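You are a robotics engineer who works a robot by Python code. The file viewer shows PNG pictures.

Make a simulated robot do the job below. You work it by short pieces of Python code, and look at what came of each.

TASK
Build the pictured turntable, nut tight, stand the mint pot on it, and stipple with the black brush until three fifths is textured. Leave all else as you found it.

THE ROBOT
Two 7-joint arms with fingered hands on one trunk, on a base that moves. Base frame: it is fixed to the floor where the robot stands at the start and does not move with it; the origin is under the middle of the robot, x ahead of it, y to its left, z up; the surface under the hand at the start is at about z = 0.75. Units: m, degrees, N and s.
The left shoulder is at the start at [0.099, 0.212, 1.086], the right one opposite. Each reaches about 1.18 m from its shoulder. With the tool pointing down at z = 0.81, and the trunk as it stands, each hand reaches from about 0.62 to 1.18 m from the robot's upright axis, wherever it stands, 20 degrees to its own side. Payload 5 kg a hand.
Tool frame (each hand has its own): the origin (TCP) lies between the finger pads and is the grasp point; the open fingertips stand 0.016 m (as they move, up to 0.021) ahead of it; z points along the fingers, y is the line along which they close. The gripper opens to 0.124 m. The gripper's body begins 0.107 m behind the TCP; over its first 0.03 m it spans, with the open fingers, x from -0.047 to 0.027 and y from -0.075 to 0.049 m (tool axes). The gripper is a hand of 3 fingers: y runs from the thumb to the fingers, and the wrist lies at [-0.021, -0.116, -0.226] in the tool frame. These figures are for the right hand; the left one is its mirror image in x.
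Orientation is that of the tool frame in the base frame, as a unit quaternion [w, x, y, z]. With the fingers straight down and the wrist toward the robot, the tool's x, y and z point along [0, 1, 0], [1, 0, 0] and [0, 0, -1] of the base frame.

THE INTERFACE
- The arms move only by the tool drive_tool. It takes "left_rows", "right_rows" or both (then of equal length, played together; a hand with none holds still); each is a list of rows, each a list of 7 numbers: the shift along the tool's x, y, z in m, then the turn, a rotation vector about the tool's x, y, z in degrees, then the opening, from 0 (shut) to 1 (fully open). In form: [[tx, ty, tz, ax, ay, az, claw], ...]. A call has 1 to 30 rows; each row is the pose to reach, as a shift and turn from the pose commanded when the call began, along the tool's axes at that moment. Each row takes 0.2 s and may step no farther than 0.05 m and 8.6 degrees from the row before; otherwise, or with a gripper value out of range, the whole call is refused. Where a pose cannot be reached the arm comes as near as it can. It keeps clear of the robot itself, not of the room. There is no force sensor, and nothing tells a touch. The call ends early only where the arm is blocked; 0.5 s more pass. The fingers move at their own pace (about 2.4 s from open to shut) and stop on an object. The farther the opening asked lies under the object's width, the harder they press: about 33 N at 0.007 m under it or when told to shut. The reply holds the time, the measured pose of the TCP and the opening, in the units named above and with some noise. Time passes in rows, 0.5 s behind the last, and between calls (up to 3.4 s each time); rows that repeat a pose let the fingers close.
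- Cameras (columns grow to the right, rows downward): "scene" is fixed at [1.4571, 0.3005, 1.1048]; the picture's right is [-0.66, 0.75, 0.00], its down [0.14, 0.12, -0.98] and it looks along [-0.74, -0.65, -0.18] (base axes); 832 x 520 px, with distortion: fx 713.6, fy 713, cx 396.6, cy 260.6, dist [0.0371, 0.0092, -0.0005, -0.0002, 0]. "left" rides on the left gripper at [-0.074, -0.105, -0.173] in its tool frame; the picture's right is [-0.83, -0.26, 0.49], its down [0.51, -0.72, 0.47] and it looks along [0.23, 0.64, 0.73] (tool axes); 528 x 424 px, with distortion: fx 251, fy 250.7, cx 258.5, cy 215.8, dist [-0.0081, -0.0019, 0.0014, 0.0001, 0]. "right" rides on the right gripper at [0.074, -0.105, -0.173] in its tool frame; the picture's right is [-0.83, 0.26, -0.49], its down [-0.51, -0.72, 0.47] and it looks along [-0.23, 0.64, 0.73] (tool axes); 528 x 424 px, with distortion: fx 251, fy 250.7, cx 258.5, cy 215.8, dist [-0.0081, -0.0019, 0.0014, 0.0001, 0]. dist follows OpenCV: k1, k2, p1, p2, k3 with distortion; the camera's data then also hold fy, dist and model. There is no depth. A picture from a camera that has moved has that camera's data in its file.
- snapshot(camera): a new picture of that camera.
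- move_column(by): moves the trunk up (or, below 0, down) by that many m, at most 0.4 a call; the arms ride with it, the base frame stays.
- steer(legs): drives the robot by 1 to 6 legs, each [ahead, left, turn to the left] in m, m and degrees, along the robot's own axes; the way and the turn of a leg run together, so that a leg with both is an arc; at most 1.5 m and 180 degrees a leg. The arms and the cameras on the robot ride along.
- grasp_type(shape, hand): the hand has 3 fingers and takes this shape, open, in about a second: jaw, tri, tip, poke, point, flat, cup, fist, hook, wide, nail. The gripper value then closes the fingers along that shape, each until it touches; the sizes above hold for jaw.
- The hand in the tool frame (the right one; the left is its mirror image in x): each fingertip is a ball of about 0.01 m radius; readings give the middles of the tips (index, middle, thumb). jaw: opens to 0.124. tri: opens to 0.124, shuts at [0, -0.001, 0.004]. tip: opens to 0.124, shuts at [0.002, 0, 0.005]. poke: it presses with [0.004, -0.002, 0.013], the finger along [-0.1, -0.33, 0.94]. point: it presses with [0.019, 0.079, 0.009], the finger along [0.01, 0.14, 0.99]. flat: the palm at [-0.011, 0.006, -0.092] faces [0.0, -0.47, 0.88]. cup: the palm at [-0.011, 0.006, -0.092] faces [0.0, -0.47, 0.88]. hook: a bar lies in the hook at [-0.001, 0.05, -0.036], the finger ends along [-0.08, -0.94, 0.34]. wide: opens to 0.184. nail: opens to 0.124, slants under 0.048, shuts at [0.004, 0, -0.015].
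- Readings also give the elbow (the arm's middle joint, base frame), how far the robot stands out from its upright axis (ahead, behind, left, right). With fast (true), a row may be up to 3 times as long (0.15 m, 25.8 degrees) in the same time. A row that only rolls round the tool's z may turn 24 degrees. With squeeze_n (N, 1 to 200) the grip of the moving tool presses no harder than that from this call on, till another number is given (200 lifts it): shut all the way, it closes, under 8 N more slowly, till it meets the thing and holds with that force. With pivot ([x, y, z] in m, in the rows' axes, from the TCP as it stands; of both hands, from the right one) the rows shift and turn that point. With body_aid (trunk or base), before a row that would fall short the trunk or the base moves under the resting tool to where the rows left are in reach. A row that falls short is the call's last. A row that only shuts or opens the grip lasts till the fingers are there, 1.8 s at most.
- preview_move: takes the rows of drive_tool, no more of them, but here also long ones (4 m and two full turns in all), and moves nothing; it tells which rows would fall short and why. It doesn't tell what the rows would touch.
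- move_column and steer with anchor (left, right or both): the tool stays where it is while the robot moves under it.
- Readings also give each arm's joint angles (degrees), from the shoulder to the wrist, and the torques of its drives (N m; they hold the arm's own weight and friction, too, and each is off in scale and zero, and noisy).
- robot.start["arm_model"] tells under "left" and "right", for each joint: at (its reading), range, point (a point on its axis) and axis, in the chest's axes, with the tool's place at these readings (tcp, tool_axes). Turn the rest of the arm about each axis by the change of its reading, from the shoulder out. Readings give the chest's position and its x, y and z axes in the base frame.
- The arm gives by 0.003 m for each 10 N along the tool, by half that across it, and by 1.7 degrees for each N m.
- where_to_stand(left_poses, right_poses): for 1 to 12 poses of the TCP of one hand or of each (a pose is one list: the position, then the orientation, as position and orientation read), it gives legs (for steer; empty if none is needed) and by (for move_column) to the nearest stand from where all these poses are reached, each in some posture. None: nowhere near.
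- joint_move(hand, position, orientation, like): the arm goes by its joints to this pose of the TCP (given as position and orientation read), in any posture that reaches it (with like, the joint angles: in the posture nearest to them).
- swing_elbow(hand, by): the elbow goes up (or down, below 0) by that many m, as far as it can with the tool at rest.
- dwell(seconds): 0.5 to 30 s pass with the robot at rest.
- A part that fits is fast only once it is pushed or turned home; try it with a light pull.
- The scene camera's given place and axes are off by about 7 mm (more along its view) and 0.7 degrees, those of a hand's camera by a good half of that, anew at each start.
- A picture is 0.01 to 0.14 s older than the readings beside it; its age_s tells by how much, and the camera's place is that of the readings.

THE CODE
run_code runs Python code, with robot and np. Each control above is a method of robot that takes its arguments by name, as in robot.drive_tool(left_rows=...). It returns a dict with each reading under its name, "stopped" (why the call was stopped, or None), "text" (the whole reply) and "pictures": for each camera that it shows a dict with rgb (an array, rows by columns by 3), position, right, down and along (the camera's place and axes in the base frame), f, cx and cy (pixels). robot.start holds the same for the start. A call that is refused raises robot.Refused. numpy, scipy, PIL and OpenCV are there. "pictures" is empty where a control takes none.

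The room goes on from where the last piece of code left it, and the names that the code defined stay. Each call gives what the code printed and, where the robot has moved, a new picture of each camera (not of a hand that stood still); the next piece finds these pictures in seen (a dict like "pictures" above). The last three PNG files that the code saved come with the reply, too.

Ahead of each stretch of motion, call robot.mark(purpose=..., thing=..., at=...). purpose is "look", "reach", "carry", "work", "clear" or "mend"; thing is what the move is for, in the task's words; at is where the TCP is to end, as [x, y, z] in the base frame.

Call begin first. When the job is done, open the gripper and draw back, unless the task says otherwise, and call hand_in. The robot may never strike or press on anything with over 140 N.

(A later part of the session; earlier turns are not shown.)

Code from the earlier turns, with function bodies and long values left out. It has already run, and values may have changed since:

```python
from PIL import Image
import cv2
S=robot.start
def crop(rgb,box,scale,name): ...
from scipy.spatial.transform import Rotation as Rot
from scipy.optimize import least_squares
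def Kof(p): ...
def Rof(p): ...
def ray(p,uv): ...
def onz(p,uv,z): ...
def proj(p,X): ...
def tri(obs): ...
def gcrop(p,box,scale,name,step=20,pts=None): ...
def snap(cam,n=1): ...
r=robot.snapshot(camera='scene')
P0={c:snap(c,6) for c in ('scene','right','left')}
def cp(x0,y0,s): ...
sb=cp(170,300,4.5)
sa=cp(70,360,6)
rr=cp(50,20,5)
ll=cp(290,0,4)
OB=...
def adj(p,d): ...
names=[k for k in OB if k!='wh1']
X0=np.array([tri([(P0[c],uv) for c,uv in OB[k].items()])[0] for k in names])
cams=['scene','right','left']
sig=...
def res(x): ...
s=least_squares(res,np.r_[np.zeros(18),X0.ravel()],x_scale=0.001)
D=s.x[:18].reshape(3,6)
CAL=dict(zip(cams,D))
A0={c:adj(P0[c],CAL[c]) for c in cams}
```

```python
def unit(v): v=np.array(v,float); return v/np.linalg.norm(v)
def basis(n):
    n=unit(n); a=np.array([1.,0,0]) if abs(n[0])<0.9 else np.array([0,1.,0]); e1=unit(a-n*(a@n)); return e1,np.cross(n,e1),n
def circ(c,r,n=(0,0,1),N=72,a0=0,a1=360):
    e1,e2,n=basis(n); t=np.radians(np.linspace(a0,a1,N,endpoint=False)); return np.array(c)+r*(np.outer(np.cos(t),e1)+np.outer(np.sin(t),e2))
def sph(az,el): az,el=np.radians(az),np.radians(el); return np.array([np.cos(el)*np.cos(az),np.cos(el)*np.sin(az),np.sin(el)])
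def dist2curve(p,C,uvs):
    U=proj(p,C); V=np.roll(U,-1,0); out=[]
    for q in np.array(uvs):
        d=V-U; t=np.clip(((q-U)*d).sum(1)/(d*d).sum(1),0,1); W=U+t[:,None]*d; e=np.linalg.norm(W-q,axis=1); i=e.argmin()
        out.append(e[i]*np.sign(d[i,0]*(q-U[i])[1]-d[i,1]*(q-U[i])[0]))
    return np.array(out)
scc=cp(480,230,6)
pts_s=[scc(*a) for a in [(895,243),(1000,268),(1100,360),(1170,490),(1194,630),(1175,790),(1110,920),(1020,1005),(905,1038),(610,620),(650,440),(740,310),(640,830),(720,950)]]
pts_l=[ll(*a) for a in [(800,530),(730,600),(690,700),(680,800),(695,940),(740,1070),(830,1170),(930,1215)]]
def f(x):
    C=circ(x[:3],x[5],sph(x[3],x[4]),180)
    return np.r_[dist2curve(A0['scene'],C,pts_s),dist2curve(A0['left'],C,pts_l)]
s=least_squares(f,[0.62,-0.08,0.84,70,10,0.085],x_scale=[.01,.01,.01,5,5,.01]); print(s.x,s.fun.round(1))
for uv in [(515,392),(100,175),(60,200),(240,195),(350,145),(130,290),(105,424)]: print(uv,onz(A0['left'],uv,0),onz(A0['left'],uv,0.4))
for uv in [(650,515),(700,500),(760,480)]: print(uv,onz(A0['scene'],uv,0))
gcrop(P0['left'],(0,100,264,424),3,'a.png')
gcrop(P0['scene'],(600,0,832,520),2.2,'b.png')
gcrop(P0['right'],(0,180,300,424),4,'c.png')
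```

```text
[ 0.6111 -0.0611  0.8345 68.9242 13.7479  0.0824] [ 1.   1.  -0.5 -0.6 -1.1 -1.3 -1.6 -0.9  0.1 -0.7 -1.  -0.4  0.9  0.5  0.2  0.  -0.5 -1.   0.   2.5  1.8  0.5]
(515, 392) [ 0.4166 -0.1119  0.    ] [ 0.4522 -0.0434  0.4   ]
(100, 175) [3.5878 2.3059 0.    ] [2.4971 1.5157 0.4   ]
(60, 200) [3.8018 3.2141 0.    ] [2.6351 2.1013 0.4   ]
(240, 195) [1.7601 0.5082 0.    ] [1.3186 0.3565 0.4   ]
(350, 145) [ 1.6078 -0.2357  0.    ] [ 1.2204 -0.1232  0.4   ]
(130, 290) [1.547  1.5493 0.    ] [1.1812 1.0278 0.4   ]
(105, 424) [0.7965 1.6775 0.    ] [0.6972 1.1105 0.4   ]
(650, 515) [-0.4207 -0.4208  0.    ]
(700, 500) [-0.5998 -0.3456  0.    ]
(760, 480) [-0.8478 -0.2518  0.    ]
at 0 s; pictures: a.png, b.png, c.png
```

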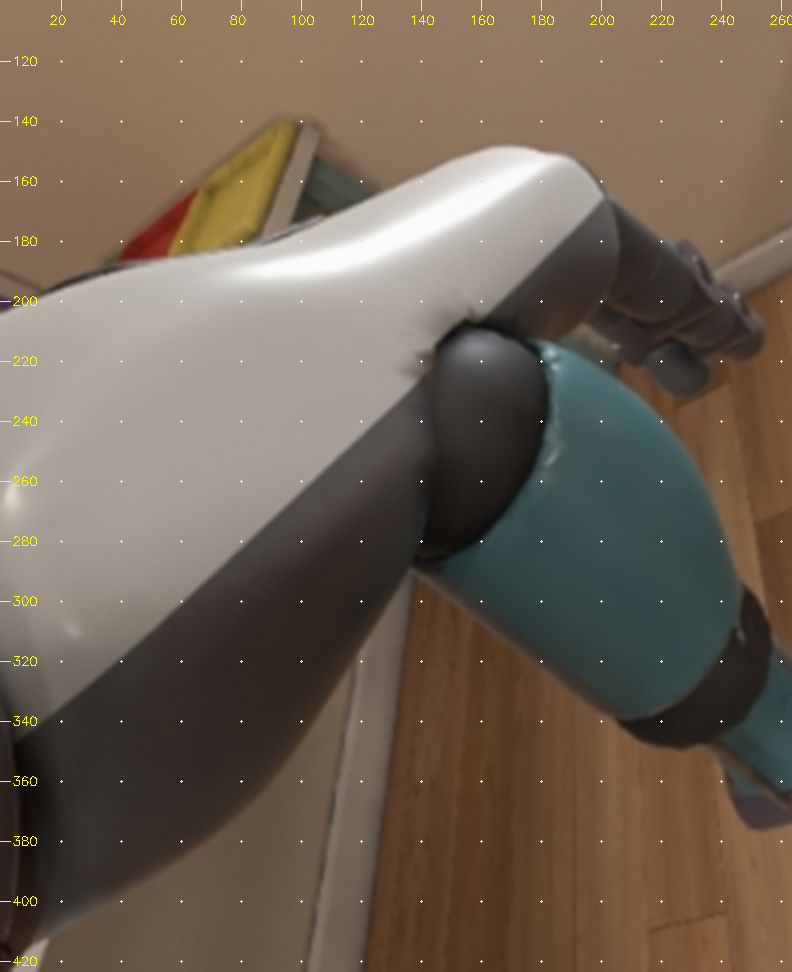

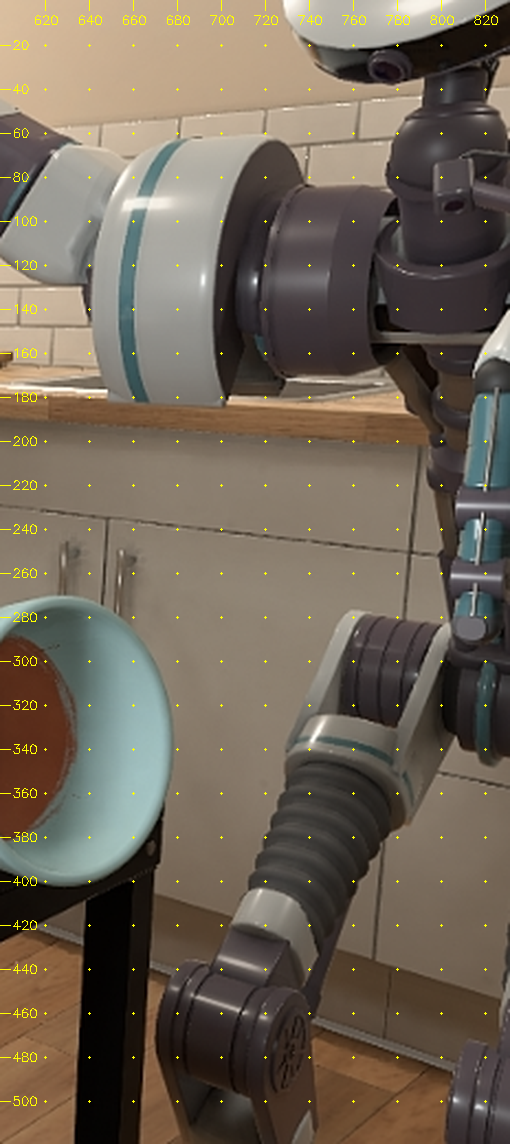

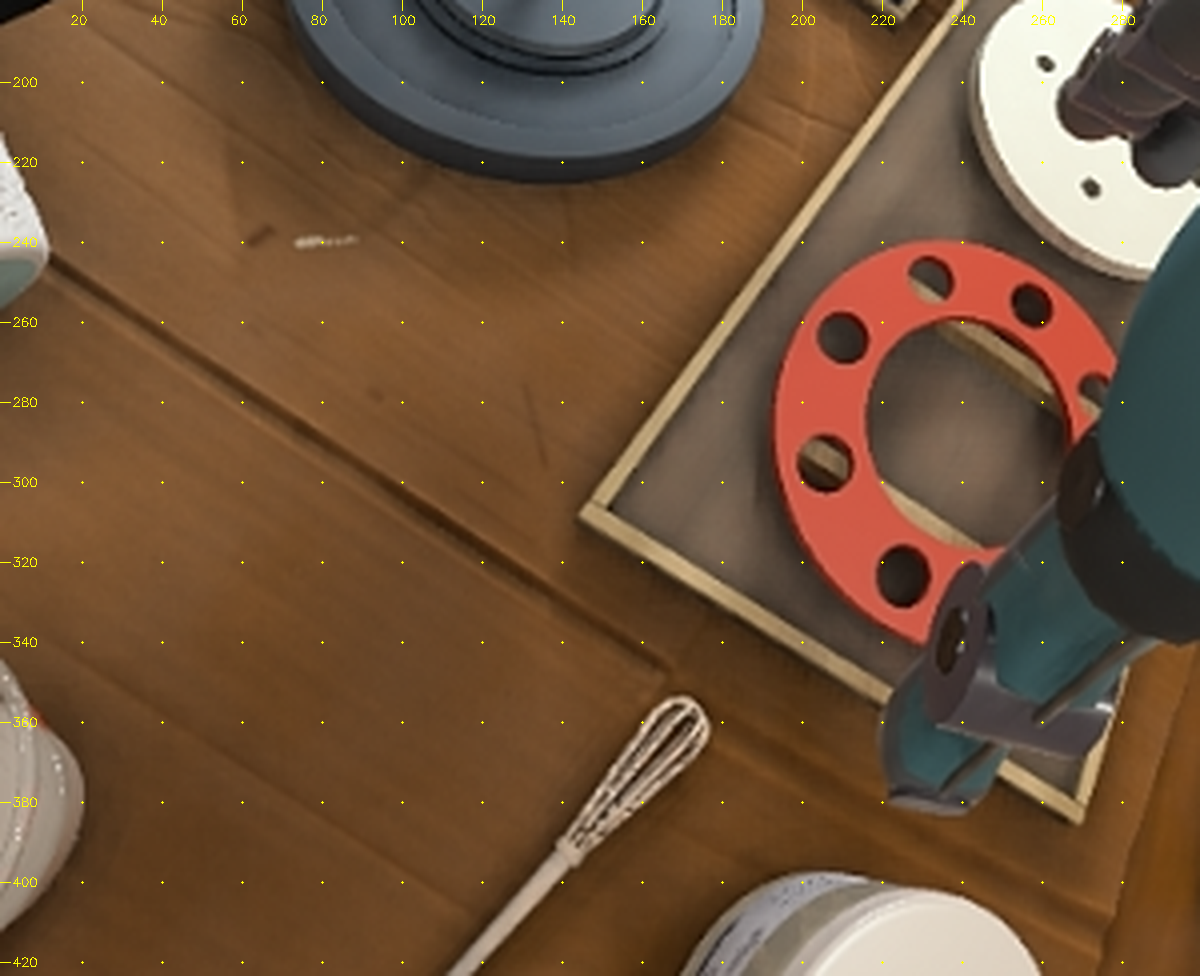

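```python
AM=S['arm_model']
def rod(a,t):
    K=np.array([[0,-a[2],a[1]],[a[2],0,-a[0]],[-a[1],a[0],0]]); return np.eye(3)+np.sin(t)*K+(1-np.cos(t))*K@K
for h in AM:
    AM[h]['ax']=np.array([unit(a) for a in AM[h]['axis']]); AM[h]['pt']=np.array(AM[h]['point']); AM[h]['rg']=np.array(AM[h]['range'])
def fk(h,q,full=False):
    m=AM[h]; R=np.eye(3); t=np.zeros(3); pts=[]; axs=[]
    for i in range(7):
        pts.append(R@m['pt'][i]+t); axs.append(R@m['ax'][i])
        Ri=rod(m['ax'][i],np.radians(q[i]-m['at'][i])); ti=m['pt'][i]-Ri@m['pt'][i]
        t=R@ti+t; R=R@Ri
    p=R@np.array(m['tcp'])+t; Rt=R@np.array(m['tool_axes']).T
    return (p,Rt,np.array(pts),np.array(axs)) if full else (p,Rt)
def Rz(d): return Rot.from_euler('z',d,degrees=True).as_matrix()
def Rx(d): return Rot.from_euler('x',d,degrees=True).as_matrix()
def Ry(d): return Rot.from_euler('y',d,degrees=True).as_matrix()
RD=np.array([[0,1,0],[1,0,0],[0,0,-1.]]).T
def down(yaw): return Rz(yaw)@RD      # yaw = direction of tool y (thumb->fingers)
def q2R(q): return Rot.from_quat([q[1],q[2],q[3],q[0]]).as_matrix()
def R2q(R): x=Rot.from_matrix(R).as_quat(); return [float(x[3]),float(x[0]),float(x[1]),float(x[2])]
def chest_at(x,y,hd):
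    return Rz(hd)@np.array([0.084,0,1.0989])+[x,y,0], Rz(hd)@np.array(S['chest axes']).T
def ik(h,p,R,ch,q0,it=80,wmid=0.02):
    cpn,cR=ch; pl=cR.T@(np.array(p)-cpn); Rl=cR.T@R; q=np.array(q0,float); rg=AM[h]['rg']; mid=rg.mean(1); hw=(rg[:,1]-rg[:,0])/2
    for k in range(it):
        pp,RR,pts,axs=fk(h,q,True)
        e=np.r_[pl-pp,0.3*Rot.from_matrix(Rl@RR.T).as_rotvec()]
        J=np.vstack([np.cross(axs,pp-pts).T,0.3*axs.T])
        Ji=J.T@np.linalg.inv(J@J.T+1e-4*np.eye(6))
        g=-wmid*10*((q-mid)/hw)**5*(k<it-12)
        dq=Ji@e+(np.eye(7)-np.linalg.pinv(J)@J)@g
        dq*=min(1,0.3/np.abs(dq).max()) if np.abs(dq).max()>0 else 1
        q=np.clip(q+np.degrees(dq),rg[:,0],rg[:,1])
    pp,RR,pts,axs=fk(h,q,True)
    err=np.linalg.norm(np.r_[pl-pp,0.3*Rot.from_matrix(Rl@RR.T).as_rotvec()])
    return q,err,np.min(hw-np.abs(q-mid)),cR@pts[3]+cpn
QN=np.array([50,80,-15,105,75,-50,45.])
T=dict(base=(0.788,-0.246,0.80),baseH=(0.788,-0.246,1.05),cage=(0.70,-0.48,0.79),white=(0.89,-0.5,0.79),ball=(0.93,-0.26,0.775),cork=(1.22,-0.288,0.78),washer=(1.185,-0.424,0.77),post=(1.105,-0.41,0.765),nut=(1.075,-0.19,0.77),brush=(0.48,-0.29,0.89))
for st in [(0.6,0.52,-75),(0.8,0.55,-92)]:
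    ch=chest_at(*st); print(st)
    for h,ks in (('right',['base','baseH','cage','white','ball','brush']),('left',['base','ball','white','cork','washer','post','nut'])):
        for k in ks:
            out=[]
            for dy in (-90,-60,-30,0,30,60,90,120):
                sg=1 if h=='right' else -1
                q,e,m,el=ik(h,T[k],down(st[2]+sg*dy),ch,QN)
                out.append(f"{m:4.0f}" if e<0.002 else '   x')
            q,e,m,el=ik(h,T[k],down(st[2]),ch,QN)
            print(h,k.ljust(7),''.join(out),q.round(0),el.round(2))
```

```text
(0.6, 0.52, -75)
right base      11  13  19  31  38  46  40  28 [112.  34. -80. 108.  44. -84.  72.] [ 0.3  -0.08  0.99]
right baseH      2   7  14  24  34  36  29  16 [136.  32. -80. 103.  67. -91.  69.] [ 0.31 -0.09  1.17]
right cage       6  17  30  43  49  42  19   x [104.  29. -59.  74.  43. -72.  38.] [ 0.33 -0.08  0.94]
right white      x   x  22  29  30   x   x   x [111.   6. -63.  47.  39. -67.  38.] [ 0.52 -0.09  0.98]
right ball       7  13  20  31  42  42  38  28 [111.  16. -80.  90.  40. -84.  72.] [ 0.44 -0.1   0.97]
right brush      4  10  23  29  35  40  28  15 [102.  66. -58. 115.  59. -78.  46.] [0.07 0.05 1.01]
left base      10  13  19  30  40  47  41  28 [113.  30. -81. 106.  44. -85.  75.] [1.14 0.12 0.99]
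left ball      10  14  22  36  45  47  37  23 [103.  40. -69. 102.  42. -79.  59.] [1.19 0.2  0.94]
left white      x   x  26  32  33   x   x   x [110.   9. -61.  50.  39. -68.  37.] [1.   0.04 0.97]
left cork      10  21  36  48  48  37  19   x [ 95.  47. -49.  79.  52. -67.  23.] [1.23 0.27 0.93]
left washer     x  29  41  49  34   x   x   x [104.  28. -48.  51.  46. -63.  14.] [1.13 0.13 0.94]
left post      15  22  36  48  51  28   x   x [102.  29. -53.  63.  44. -67.  26.] [1.14 0.14 0.93]
left nut        9  15  27  37  43  45  33  20 [ 92.  55. -57. 107.  46. -73.  47.] [1.26 0.32 0.93]
(0.8, 0.55, -92)
right base      10  13  19  30  41  47  41  28 [113.  30. -81. 105.  44. -85.  74.] [0.36 0.04 0.99]
right baseH      2   7  14  24  34  36  30  17 [137.  29. -80. 101.  67. -91.  70.] [0.37 0.04 1.17]
right cage       x  20  31  40  40  34   x   x [107.  17. -61.  61.  40. -71.  39.] [0.46 0.01 0.95]
right white      x   x   7  19  21   x   x   x [114.  -4. -68.  39.  40. -66.  44.] [ 0.63 -0.01  1.  ]
right ball       7  12  19  29  40  40  37  30 [113.  13. -84.  92.  41. -86.  78.] [ 0.49 -0.    0.98]
right brush      7  14  25  38  44  38  26  12 [108.  54. -62. 101.  57. -77.  43.] [0.21 0.17 1.01]
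left base      10  13  19  31  40  47  40  27 [111.  33. -79. 106.  44. -84.  72.] [1.23 0.03 0.99]
left ball      10  13  22  35  40  47  37  24 [100.  46. -68. 109.  43. -79.  59.] [1.32 0.1  0.94]
left white      x  21  33  43  43  26   x   x [106.  20. -58.  59.  41. -69.  33.] [ 1.13 -0.    0.95]
left cork      11  20  36  47  50  39  24  10 [ 84.  63. -43.  97.  56. -66.  27.] [1.41 0.23 0.94]
left washer    11  23  38  49  48  35   x   x [ 95.  45. -47.  73.  53. -66.  18.] [1.32 0.11 0.93]
left post       9  20  34  47  50  39  22   x [ 96.  44. -51.  79.  49. -68.  28.] [1.31 0.11 0.92]
left nut        7  12  25  26  32  41  35  23 [ 85.  63. -52. 118.  47. -73.  50.] [1.42 0.23 0.94]
at 0 s; pictures: none, as the robot has not moved
```

```python
def pose(p,R): return [float(a) for a in p]+R2q(R)
hd=-80
r=robot.where_to_stand(left_poses=[pose(T['cork'],down(hd)),pose(T['washer'],down(hd)),pose(T['base'],down(hd)),pose(T['nut'],down(hd)),pose(T['post'],down(hd+80))],right_poses=[pose(T['cage'],down(hd)),pose(T['white'],down(hd)),pose(T['base'],down(hd)),pose(T['brush'],down(hd+80))])
print(r['text'])
```

```text
legs: [[0.45, 0.225, 0.0], [0.0, 0.0, -60.0]]
by: -0.2
at 0 s; pictures: scene
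```

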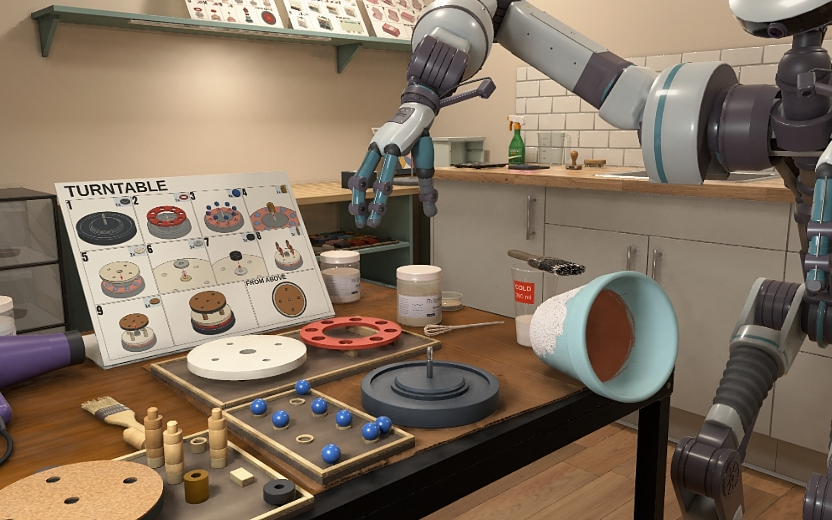

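```python
LAST={}
def upd(r):
    LAST.update({k:v for k,v in r.items() if k not in('pictures',)}); return r
upd(S)
def show(r,hs=('left','right')):
    print('t',r['t'],'stopped',r['stopped'],'base',r['robot x, y, heading'],'chest',r['chest position'])
    for h in hs: print(h,r[h+'_position'],r[h+'_orientation'],'w',r[h+'_width'],'q',r[h+'_joint angles'],'el',r[h+'_elbow'])
def twist(frm,to):
    th=np.radians(to[2]-frm[2]); d=Rz(-frm[2])[:2,:2]@(np.array(to[:2])-frm[:2])
    k=1 if abs(th)<1e-6 else (th/2)/np.sin(th/2)
    v=k*Rz(-np.degrees(th)/2)[:2,:2]@d; return [float(v[0]),float(v[1]),float(np.degrees(th))]
STAND=(0.68,0.50,-78)
tw=twist(np.array([0,0,0.]),STAND); print(tw)
robot.mark(purpose='reach',thing='turntable parts',at=[0.39,-0.21,0.966])
r=upd(robot.steer(legs=[[tw[0]/2,tw[1]/2,tw[2]/2]])); print(r['text'])
```

```text
[0.23124692087109702, 0.8831452330774193, -78.0]
t: 4.5
left_position: [0.8327, 0.1089, 0.9502]
left_orientation: [0.0, 0.9, 0.435, 0.0]
left_width: 0.1238
left_shape: jaw
left_fingertips: [[-0.0091, 0.071, 0.0035], [0.0162, 0.0706, 0.0046], [-0.0002, -0.0721, 0.0025]]
left_joint angles: [92.0, 42.2, -35.5, 135.3, 51.2, -115.2, 59.5]
left_joint torques: [34.7, 6.75, 15.4, 0.43, -0.35, 0.41, 0.05]
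left_elbow: [0.8981, 0.512, 0.9043]
right_position: [0.4781, -0.3594, 0.9663]
right_orientation: [-0.001, 0.9, 0.436, 0.002]
right_width: 0.1237
right_shape: jaw
right_fingertips: [[0.0091, 0.0706, 0.004], [-0.0154, 0.0722, 0.0051], [-0.0005, -0.0721, 0.0019]]
right_joint angles: [36.2, 122.6, -5.5, 124.5, 88.1, -37.7, 45.1]
right_joint torques: [19.17, 26.32, 14.76, -7.47, -0.35, 1.08, 0.04]
right_elbow: [-0.0291, -0.1963, 1.3415]
trunk travel left (down, up): [-0.275, 0.288]
robot x, y, heading: [0.2509, 0.3709, -38.4]
stands out: [0.729, 0.297, 0.61, 0.713]
chest position: [0.3135, 0.3184, 1.0973]
chest axes: [[0.6326, -0.5017, -0.59], [0.6217, 0.7833, 0.0006], [0.4618, -0.3672, 0.8074]]
at 4 s; pictures: scene, right, left
```

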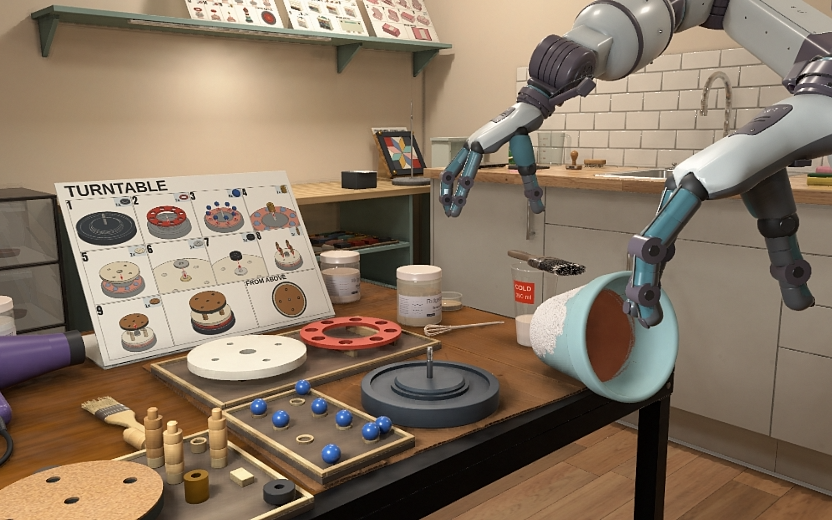

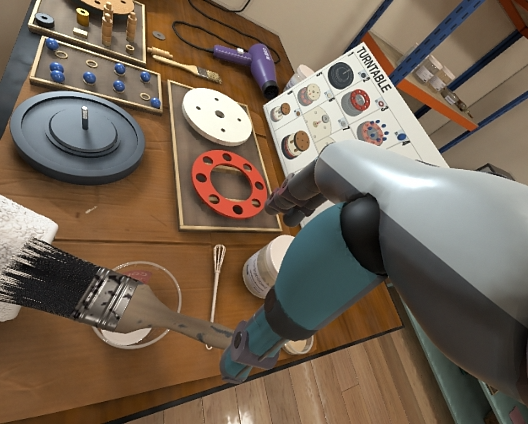

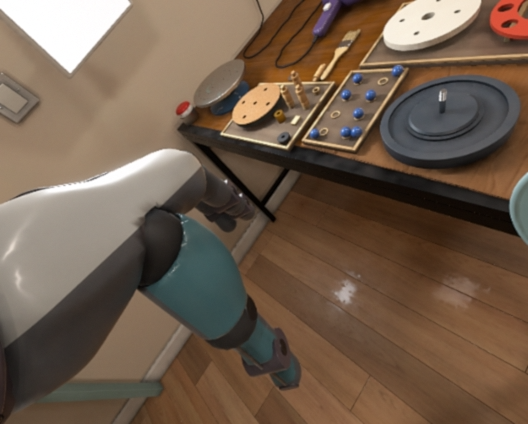

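```python
P1={c:snap(c,4) for c in cams}
tw=twist(np.array(LAST['robot x, y, heading']),STAND); print(tw)
r=upd(robot.steer(legs=[tw])); show(r)
P2={c:snap(c,4) for c in cams}
gcrop(P1['right'],(0,180,300,424),4,'c.png')
```

```text
[0.11874497740380424, 0.4414531839251402, -39.6]
t 8.8 stopped None base [0.6819, 0.504, -77.5] chest [0.7009, 0.4257, 1.0987]
left [0.9708, -0.0673, 0.9515] [0.0, 0.994, 0.108, 0.0] w 0.1238 q [92.1, 42.2, -35.5, 135.3, 51.2, -115.2, 59.5] el [1.2769, 0.2036, 0.9035]
right [0.3981, -0.2062, 0.9659] [0.0, 0.994, 0.108, 0.001] w 0.1237 q [36.2, 122.6, -5.5, 124.5, 88.1, -37.7, 45.1] el [0.1079, 0.2437, 1.3428]
at 9 s; pictures: scene, right, left, c.png
```

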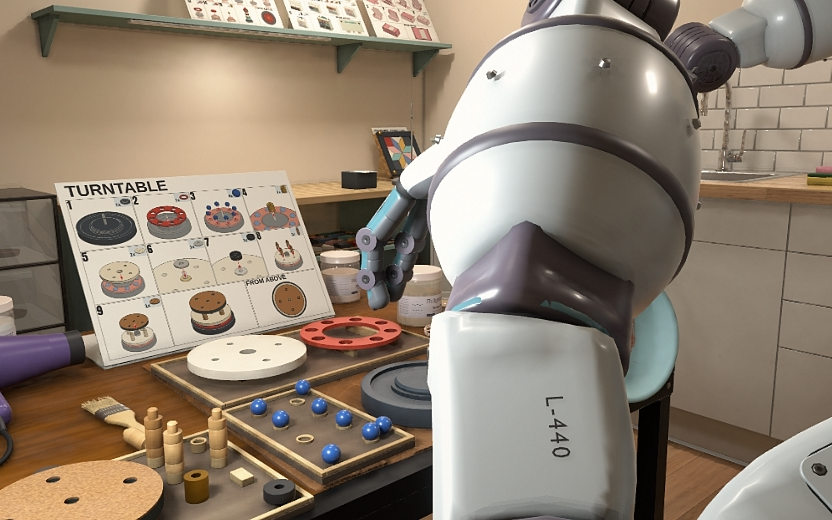

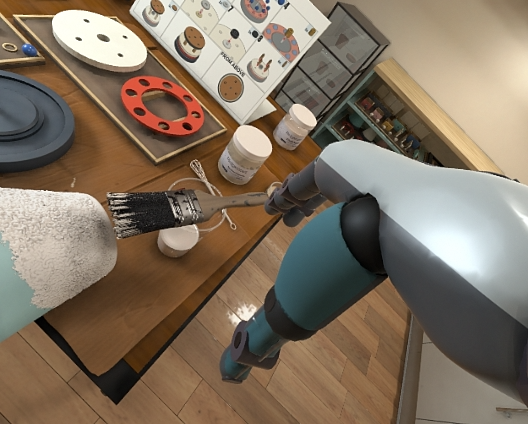

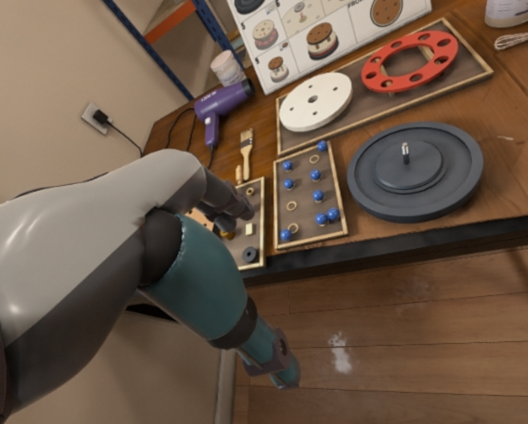

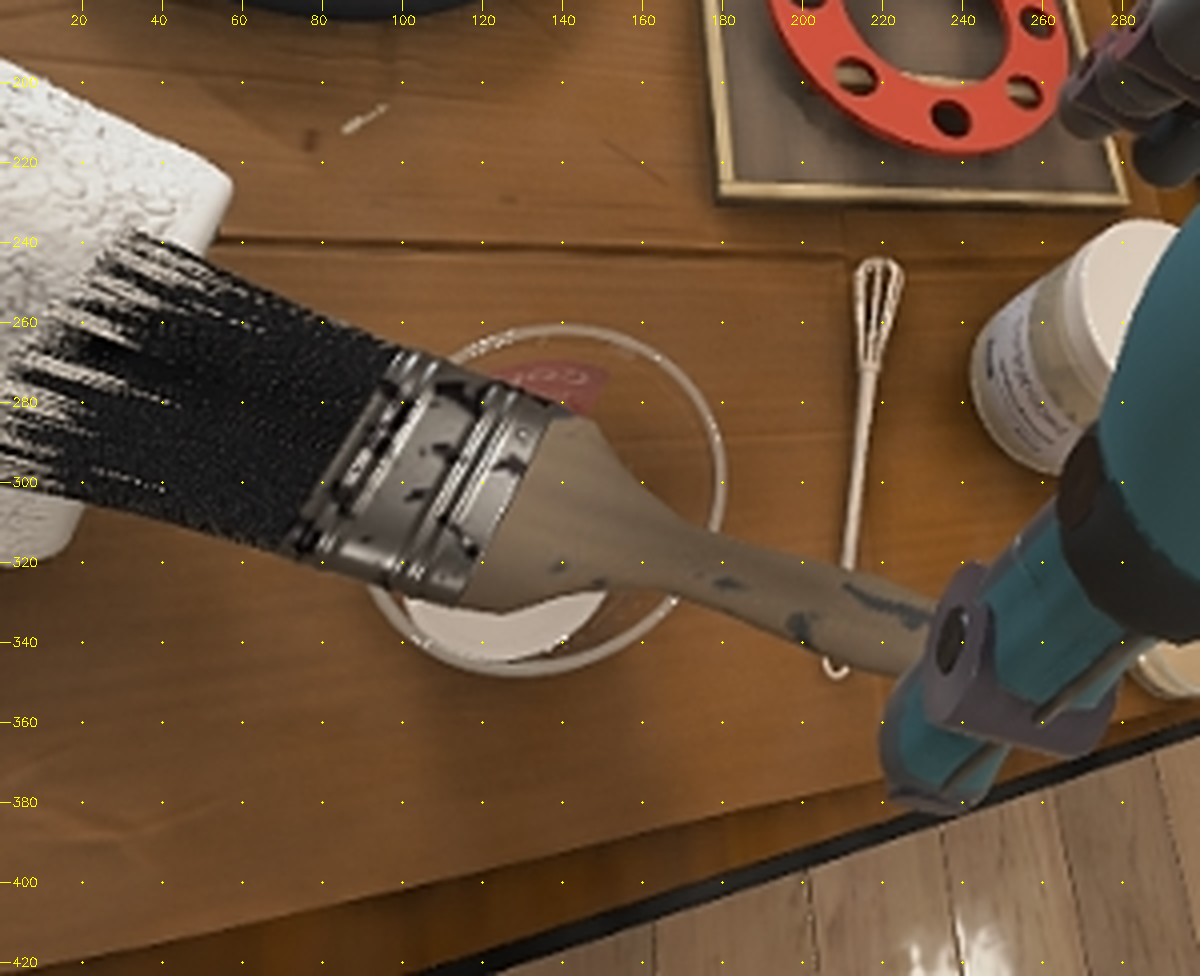

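```python
from scipy.ndimage import map_coordinates, gaussian_filter
for PP in (P0,P1,P2):
    for c in cams: PP[c]['cam']=c
_snap=snap
def snap(cam,n=3):
    p=_snap(cam,n); p['cam']=cam; return p
def cal(p): return adj(p,CAL[p['cam']])
def fproj(p,X):
    Xc=(X-p['position'])@np.array([p['right'],p['down'],p['along']]).T
    x=Xc[:,0]/Xc[:,2]; y=Xc[:,1]/Xc[:,2]; k1,k2,p1,p2,k3=p['dist']; r2=x*x+y*y; g=1+k1*r2+k2*r2*r2
    return np.c_[p['f']*(x*g+2*p1*x*y+p2*(r2+2*x*x))+p['cx'],p['fy']*(y*g+p1*(r2+2*y*y)+2*p2*x*y)+p['cy']]
# curves: ('c',centre,normal,r,arc,N)  ('s',centre,r,N)  ('l',a,b,r,N)
def cpts(cv,o):
    if cv[0]=='s':
        _,c,r,N=cv; d=np.array(c)-o; L=np.linalg.norm(d); d=d/L
        cv=('c',np.array(c)-d*r*r/L,d,r*np.sqrt(1-r*r/L/L),'sph',N)
    if cv[0]=='c':
        _,c,n,r,arc,N=cv; c=np.array(c); n=unit(n)
        if arc=='sph': e1=unit(np.cross(n,[0.013,0.017,1.]))
        else: v=o-c; e1=unit(v-n*(v@n))
        e2=np.cross(n,e1)
        a={'all':(0,360),'sph':(0,360),'near':(-75,75),'far':(105,255)}[arc] if isinstance(arc,str) else arc
        t=np.radians(a[0]+(np.arange(N)+.5)/N*(a[1]-a[0]))
        return c+r*(np.outer(np.cos(t),e1)+np.outer(np.sin(t),e2)), -np.outer(np.sin(t),e1)+np.outer(np.cos(t),e2)
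    if cv[0]=='l':
        _,a,b,r,N=cv; a=np.array(a); b=np.array(b); u=unit(b-a); v=o-a; v=v-u*(v@u); L=np.linalg.norm(v); v=v/L; w=np.cross(u,v)
        t=((np.arange(N)+.5)/N)[:,None]; s=r/L; c_=np.sqrt(1-s*s)
        X=np.vstack([a+t*(b-a)+r*(s*v+c_*w),a+t*(b-a)+r*(s*v-c_*w)]); return X,np.tile(u,(2*N,1))
def allpts(cvs,o):
    L=[cpts(c,o) for c in cvs]; return np.vstack([l[0] for l in L]),np.vstack([l[1] for l in L])
def esearch(p,uv,nr,rng,thr):
    if 'sm' not in p: p['sm']=gaussian_filter(p['rgb'].astype(float),(0.5,0.5,0))
    s=np.arange(-rng-.5,rng+.51,.25); U=uv[:,None,:]+s[None,:,None]*nr[:,None,:]
    I=np.stack([map_coordinates(p['sm'][...,k],[U[...,1],U[...,0]],order=3 if False else 1,mode='nearest') for k in range(3)],-1)
    G=np.linalg.norm(I[:,4:]-I[:,:-4],axis=-1); ss=s[2:-2]
    i=(G*np.exp(-.5*(ss/(rng*1.0))**2)).argmax(1); out=np.zeros(len(uv)); ok=np.zeros(len(uv),bool); H,W=p['rgb'].shape[:2]
    for j in range(len(uv)):
        k=i[j]
        while 0<k<len(ss)-1 and max(G[j,k-1],G[j,k+1])>G[j,k]: k+= 1 if G[j,k+1]>G[j,k-1] else -1
        if k==0 or k==len(ss)-1 or G[j,k]<thr: continue
        lo,hi=max(0,k-4),min(len(ss),k+5); w=np.clip(G[j,lo:hi]-0.6*G[j,k],0,None); out[j]=(w*ss[lo:hi]).sum()/w.sum()
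        ok[j]=2<uv[j,0]<W-3 and 2<uv[j,1]<H-3
    m=uv+out[:,None]*nr
    if p.get('mask') is not None:
        ok&=p['mask'][np.clip(uv[:,1].round().astype(int),0,H-1),np.clip(uv[:,0].round().astype(int),0,W-1)]==0
    return m,ok
def efit(views,model,par,free,camf=None,rngs=(3,2,1.5),thr=8,verbose=True,spx=0.35):
    """par: dict of arrays; free: dict name->prior sigma; model(par,i)->curves; camf(par,i)->camera"""
    par={k:np.array(v,float) for k,v in par.items()}; par0={k:v.copy() for k,v in par.items()}
    keys=list(free); sg=np.concatenate([np.broadcast_to(np.array(free[k],float),par[k].shape).ravel() for k in keys])
    x0=np.concatenate([par0[k].ravel() for k in keys]); z=np.zeros(len(x0))
    def un(z):
        x=x0+z*sg; q=dict(par); i=0
        for k in keys: n=par[k].size; q[k]=x[i:i+n].reshape(par[k].shape); i+=n
        return q
    if camf is None:
        CV=[cal(v) for v in views]; camf=lambda q,i:CV[i]
    for rng in rngs:
        q=un(z); M=[]
        for i,v in enumerate(views):
            c=camf(q,i); X,Tn=allpts(model(q,i),c['position']); uv=fproj(c,X); t=fproj(c,X+1e-4*Tn)-uv; t/=np.linalg.norm(t,axis=1)[:,None]+1e-12; nr=np.c_[-t[:,1],t[:,0]]
            m,ok=esearch(v,uv,nr,rng,thr); ok&=((X-c['position'])@c['along']>0.02); M.append((m[ok],nr[ok],ok))
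        def rs(z,split=False):
            q=un(z); out=[]
            for i,(m,nr,ok) in enumerate(M):
                c=camf(q,i); X,_=allpts(model(q,i),c['position']); out.append(((fproj(c,X[ok])-m)*nr).sum(1))
            return out if split else np.concatenate(out)
        r0=rs(z); J=np.stack([(rs(z+1e-3*e)-r0)/1e-3 for e in np.eye(len(z))],1); dz=np.zeros(len(z))
        for it in range(25):
            r=r0+J@dz; sc=max(spx,rng*0.7**it); w=1/(1+(r/sc)**2)/(2*spx)**2
            Hs=J.T@(J*w[:,None])+np.eye(len(z)); dz=-np.linalg.solve(Hs,J.T@(w*r0)+z)
        z=z+dz
    q=un(z); sd=np.sqrt(np.diag(np.linalg.inv(Hs)))*sg; i=0; q['_sd']={}
    for k in keys: n=par[k].size; q['_sd'][k]=sd[i:i+n]; i+=n
    if verbose: print('fit:',[(views[i]['cam'],len(r),len(M[i][2]),round(float(np.median(np.abs(r))),2) if len(r) else None) for i,r in enumerate(rs(z,True))])
    q['_cams']=[camf(q,i) for i in range(len(views))]
    return q
def overlay(p,cvs,scale=5,pad=12,box=None,c=None):
    c=c or cal(p); X,_=allpts(cvs,c['position']); uv=fproj(c,X); H,W=p['rgb'].shape[:2]
    if box is None: box=(max(0,int(uv[:,0].min()-pad)),max(0,int(uv[:,1].min()-pad)),min(W,int(uv[:,0].max()+pad)),min(H,int(uv[:,1].max()+pad)))
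    if scale>20: scale=scale/max(box[2]-box[0],box[3]-box[1])
    gcrop(p,box,scale,'_t.png',step=0,pts=uv); im=np.array(Image.open('_t.png')); import os; os.remove('_t.png'); return im
def tile(ims,name,cols=None):
    cols=cols or len(ims); rows=[]
    for i in range(0,len(ims),cols):
        r=ims[i:i+cols]; h=max(a.shape[0] for a in r); rows.append(np.hstack([np.pad(a,((0,h-a.shape[0]),(0,4),(0,0))) for a in r]))
    w=max(a.shape[1] for a in rows); Image.fromarray(np.vstack([np.pad(a,((0,4),(0,w-a.shape[1]),(0,0))) for a in rows])).save(name)
Z=np.array([0,0,1.])
hm=np.zeros((424,528),np.uint8)
cv2.fillPoly(hm,[np.array([(262,200),(290,168),(325,136),(380,142),(528,180),(528,424),(430,340),(385,285),(310,340),(280,345),(275,372),(240,386),(217,375),(222,335),(262,300),(280,245),(302,224),(284,229)])],1)
HM={'right':hm,'left':cv2.dilate(hm[:,::-1].copy(),np.ones((3,3),np.uint8))}
HM['left']=np.roll(HM['left'],-8,1); HM['left']=cv2.dilate(HM['left'],np.ones((11,11),np.uint8))
for PP in (P0,P1,P2):
    for c in ('right','left'): PP[c]['mask']=HM[c]
cc=cp(0,180,4)
for k,(a,b) in dict(h1=(sb(790,188),cc(931,277)),h2=(sb(929,174),cc(842,337)),h3=(sb(992,136),cc(826,463)),h4=(sb(950,101),cc(903,576)),h0=(sb(667,172),cc(1031,304))).items():
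    print(k,tri([(A0['scene'],a),(A0['right'],b)]))
for nm,uv in dict(l=sb(860,390),r=sb(1483,390),n=sb(1170,492),f=sb(1170,272),il=sb(903,378),ir=sb(1439,378),hl=sb(1012,368),hr=sb(1326,368),sl=sb(995,388),sr=sb(1346,388)).items(): print(nm,np.linalg.norm(onz(A0['scene'],uv,0.776)[:2]-[0.788,-0.246]),np.linalg.norm(onz(A0['scene'],uv,0.785)[:2]-[0.788,-0.246]))
for nm,uv in dict(c=sb(350,231),l=sb(77,265),r=sb(616,220),h1=sb(204,267),h2=sb(434,269),h3=sb(487,198),h4=sb(270,197)).items(): print(nm,onz(A0['scene'],uv,0.788))
for nm,uv in dict(l=sb(585,147),r=sb(1041,142),il=sb(686,145),ir=sb(945,141)).items(): print(nm,onz(A0['scene'],uv,0.783))
```

```text
h1 (array([ 0.7465, -0.4421,  0.7825]), [array([0., 0.]), array([ 0., -0.])])
h2 (array([ 0.7039, -0.4187,  0.782 ]), [array([0.1, 0.1]), array([ 0.1, -0. ])])
h3 (array([ 0.6575, -0.4325,  0.7824]), [array([0., 0.]), array([ 0., -0.])])
h4 (array([ 0.6339, -0.4744,  0.7824]), [array([0.1, 0. ]), array([ 0.1, -0. ])])
h0 (array([ 0.7595, -0.4883,  0.782 ]), [array([-0.1, -0.1]), array([-0.1,  0. ])])
l 0.08747734659177761 0.09155387909183846
r 0.08745218494672674 0.09015718102406284
n 0.08261948011785453 0.10440719633901074
f 0.09240622931321263 0.06573577836324555
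il 0.07540555873354164 0.07789204954884188
ir 0.07575831563547192 0.07682481977721509
hl 0.04541130216892045 0.04719195258539915
hr 0.04527810017011949 0.04570695635222082
sl 0.04985777616818884 0.05811416961477838
sr 0.04960867057732463 0.05668464948759668
c [ 0.8797 -0.5016  0.788 ]
l [ 0.9534 -0.5375  0.788 ]
r [ 0.8183 -0.4467  0.788 ]
h1 [ 0.9296 -0.5065  0.788 ]
h2 [ 0.8858 -0.4519  0.788 ]
h3 [ 0.8299 -0.4961  0.788 ]
h4 [ 0.8747 -0.5506  0.788 ]
l [ 0.7602 -0.5295  0.783 ]
r [ 0.6533 -0.4134  0.783 ]
il [ 0.7359 -0.5046  0.783 ]
ir [ 0.674  -0.4396  0.783 ]
at 9 s; pictures: none, as the robot has not moved
```

```python
def pol(r,a): return np.array([r*np.cos(np.radians(a)),r*np.sin(np.radians(a)),0])
def m_base(q):
    c=np.r_[q['base'],0]; d=q['based']  # Ro, z rim, Ri, Rhub, z hub, z bottom, r stud, z stud top
    return [('c',c+Z*d[1],Z,d[0],'all',60),('c',c+Z*d[1],Z,d[2],'far',30),('c',c+Z*d[4],Z,d[3],'near',24),('c',c+Z*d[5],Z,d[0],(-60,60),24),('l',c+Z*(d[4]+.003),c+Z*(d[4]+.022),d[6],5)]
def m_cage(c,a,d,n=Z):
    c=np.array(c); e1,e2,n=basis(n)   # Ro, Ri, Rp, rh
    return [('c',c,n,d[0],(95,265),40),('c',c,n,d[1],'near',20)]+[('c',c+d[2]*(e1*np.cos(np.radians(a+45*k))+e2*np.sin(np.radians(a+45*k))),n,d[3],'all',14) for k in range(8)]
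def m_disc(c,a,d,n=Z):
    c=np.array(c); e1,e2,n=basis(n)   # Ro, r centre, Rp, rh, thickness
    return [('c',c,n,d[0],(95,265),40),('c',c-n*d[4],n,d[0],'near',30),('c',c,n,d[1],'all',16)]+[('c',c+d[2]*(e1*np.cos(np.radians(a+90*k))+e2*np.sin(np.radians(a+90*k))),n,d[3],'all',10) for k in range(4)]
VW=[P0['scene'],P0['right'],P0['left'],P1['right'],P1['left'],P2['right'],P2['left']]; ST=[0,0,0,1,1,2,2]
STP=[np.zeros(3),np.array([.251,.371,0]),np.array([.682,.504,0])]
par=dict(cal=np.array([CAL[c] for c in cams]),dv=np.zeros((7,6)),st=np.zeros((3,3)),
 balls=[[0.8947,-0.3681,0.7723],[0.9708,-0.3587,0.7723],[0.9763,-0.3113,0.7724],[0.9228,-0.3055,0.7722],[0.9282,-0.2578,0.7725],[0.9334,-0.2106,0.772],[0.9131,-0.211,0.7728],[0.9991,-0.2032,0.7721]],rb=[0.0098],
 base=[0.7883,-0.246],based=[0.0875,0.7775,0.0755,0.045,0.785,0.755,0.004,0.825],
 cage=[0.6965,-0.4815,0.7823],cagea=[38.2],caged=[0.08,0.046,0.063,0.0108],
 white=[0.880,-0.5013,0.788],whitea=[-6.],whited=[0.082,0.0108,0.05,0.0042,0.011],
 cork=[1.2208,-0.2879,0.7852],corka=[-6.5],corkd=[0.078,0.004,0.05,0.004,0.01])
def camf(q,i):
    v=VW[i]; c=adj(v,q['cal'][cams.index(v['cam'])]+(q['dv'][i] if v['cam']!='scene' else 0))
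    if ST[i]:
        s=q['st'][ST[i]]; R=rod(Z,s[2]); c['position']=R@(c['position']-STP[ST[i]])+STP[ST[i]]+[s[0],s[1],0]
        for k in('right','down','along'): c[k]=R@c[k]
    return c
def model(q,i):
    cv=[('s',b,q['rb'][0],14) for b in q['balls']]+m_base(q)
    if i!=2: cv+=m_cage(q['cage'],q['cagea'][0],q['caged'])+m_disc(q['white'],q['whitea'][0],q['whited'])
    if i in(0,1,2,4): cv+=m_disc(q['cork'],q['corka'][0],q['corkd'])
    return cv
par={k:np.array(v,float) for k,v in par.items()}
tile([overlay(VW[i],model(par,i),760,c=camf(par,i)) for i in (3,4,5,6)],'a.png',2)
tile([overlay(VW[0],model(par,0),1500,c=camf(par,0))],'b.png')
```

```text
at 9 s; pictures: a.png, b.png
```

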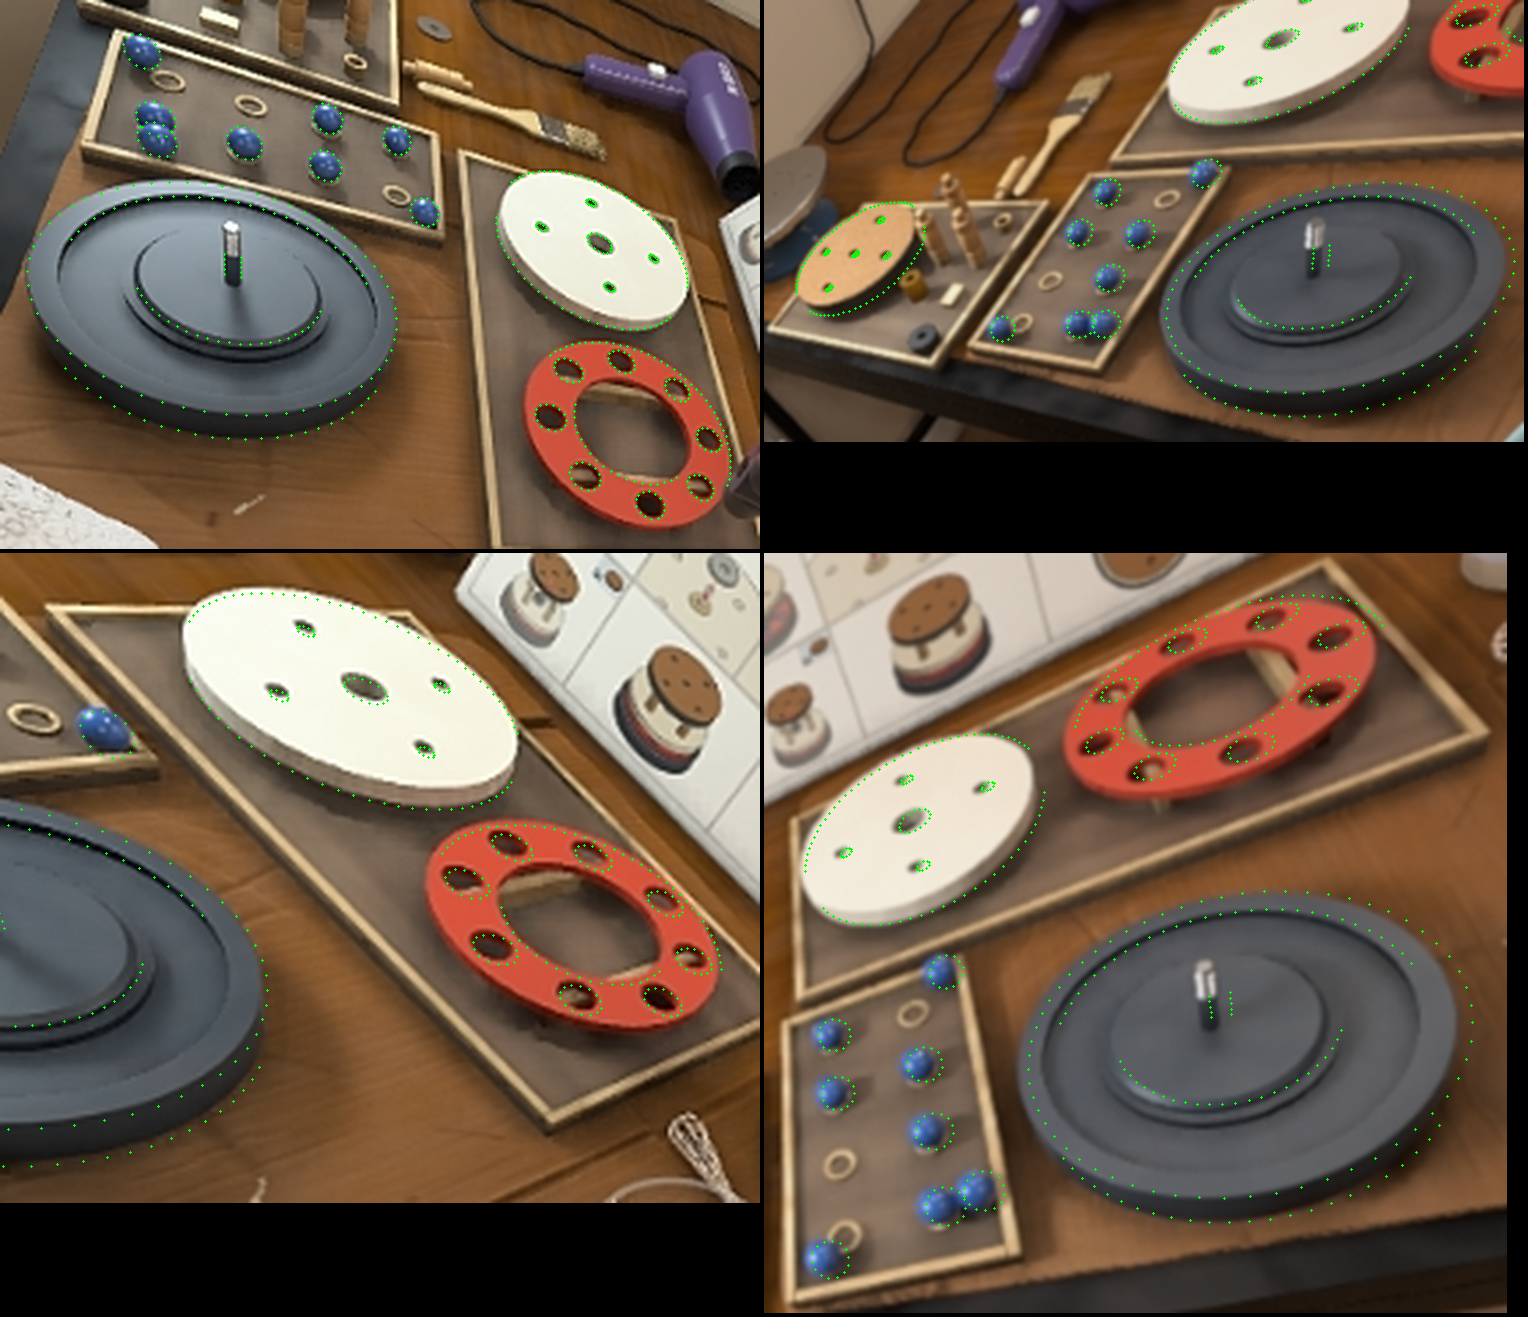

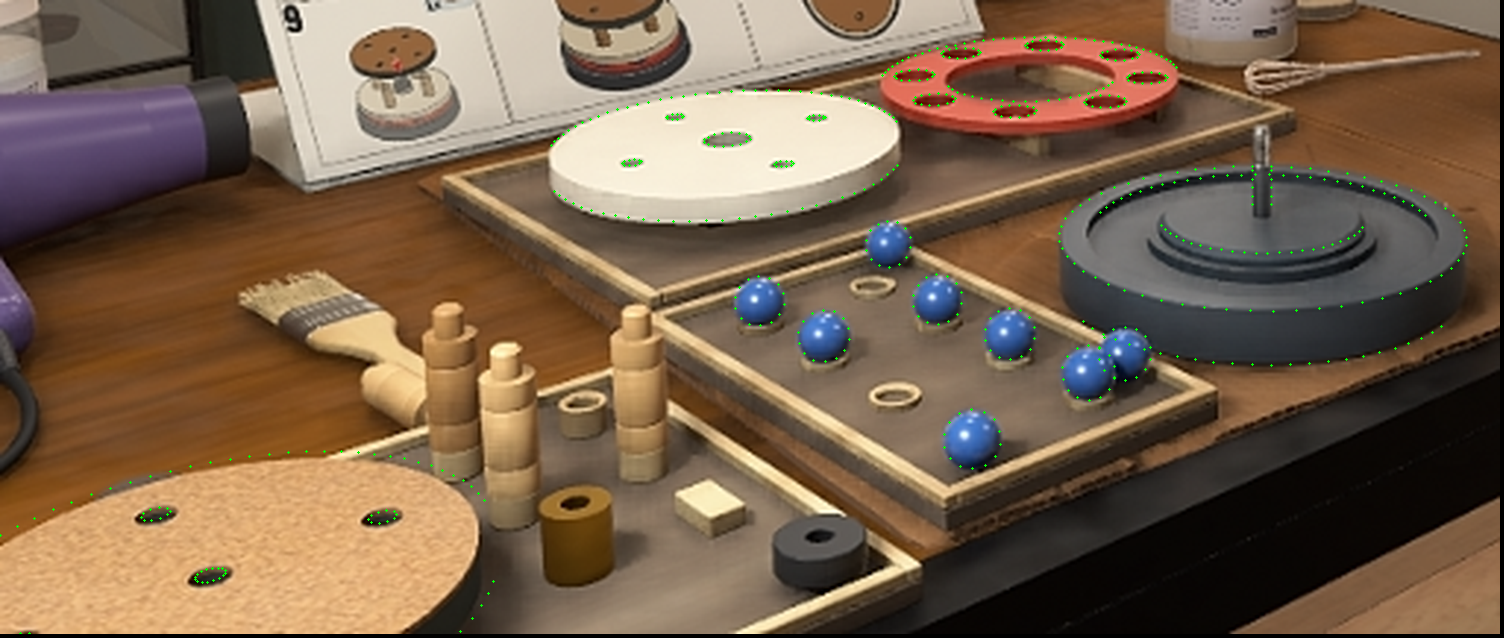

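```python
import time
t0=time.time()
par['corkd'][0]=0.075
free=dict(cal=np.array([sig[c] for c in cams]),dv=[.0004]*3+[np.radians(.08)]*3,st=[.003,.003,np.radians(.25)],balls=.004,rb=.0005,base=.004,based=[.002,.004,.002,.002,.004,.004,.0005,.004],cage=.004,cagea=2,caged=.001,white=.004,whitea=2,whited=.001,cork=.004,corka=2,corkd=.001)
G=efit(VW,model,par,free,camf,rngs=(5,4,3,2,1.5))
for k in free: 
    if k in('cal','dv'): print(k,np.c_[G[k][:,:3]*1000,np.degrees(G[k][:,3:])].round(2))
    else: print(k,G[k],G['_sd'][k].max().round(4))
print(time.time()-t0)
tile([overlay(VW[i],model(G,i),760,c=camf(G,i)) for i in (3,4,5,6)],'a.png',2)
tile([overlay(VW[0],model(G,0),1500,c=camf(G,0))],'b.png')
```

```text
fit: [('scene', 614, 684, 0.14), ('right', 529, 684, 0.14), ('left', 226, 386, 0.22), ('right', 538, 558, 0.11), ('left', 484, 684, 0.14), ('right', 373, 558, 0.09), ('left', 528, 558, 0.13)]
cal [[-0.08  2.83  0.11 -0.5  -0.44  0.45]
 [-0.91 -1.   -1.11  0.13 -0.26 -0.09]
 [ 0.17 -1.75 -1.4   0.24  0.11  0.02]]
dv [[ 0.    0.    0.    0.    0.    0.  ]
 [ 0.07  0.22 -0.15  0.02 -0.   -0.02]
 [-0.19 -0.09  0.28 -0.01 -0.08 -0.01]
 [-0.07 -0.13 -0.03  0.06 -0.02  0.02]
 [ 0.13 -0.02 -0.08  0.01  0.04  0.01]
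 [ 0.01 -0.12  0.19 -0.07  0.02 -0.  ]
 [ 0.07  0.11 -0.2  -0.    0.04 -0.01]]
st [[ 0.      0.      0.    ]
 [-0.0012 -0.      0.    ]
 [-0.0019  0.0009 -0.0003]] 0.0044
balls [[ 0.8942 -0.3688  0.7723]
 [ 0.971  -0.3596  0.7723]
 [ 0.9765 -0.3118  0.7721]
 [ 0.9228 -0.3059  0.772 ]
 [ 0.9282 -0.2583  0.772 ]
 [ 0.9335 -0.2107  0.7719]
 [ 0.9125 -0.2115  0.7722]
 [ 0.999  -0.2034  0.7722]] 0.0011
rb [0.0096] 0.0001
base [ 0.7888 -0.246 ] 0.0009
based [0.0875 0.7786 0.076  0.0449 0.7821 0.7551 0.0038 0.825 ] 0.004
cage [ 0.6973 -0.4817  0.782 ] 0.0012
cagea [38.4347] 0.1776
caged [0.0801 0.0457 0.063  0.0103] 0.0003
white [ 0.88   -0.5027  0.788 ] 0.0012
whitea [-6.5152] 0.2672
whited [0.0821 0.0112 0.0499 0.0048 0.0119] 0.0003
cork [ 1.2213 -0.2887  0.7861] 0.0015
corka [-6.3879] 0.3449
corkd [0.0737 0.0057 0.05   0.0056 0.0027] 0.0004
32.928396224975586
at 9 s; pictures: a.png, b.png
```

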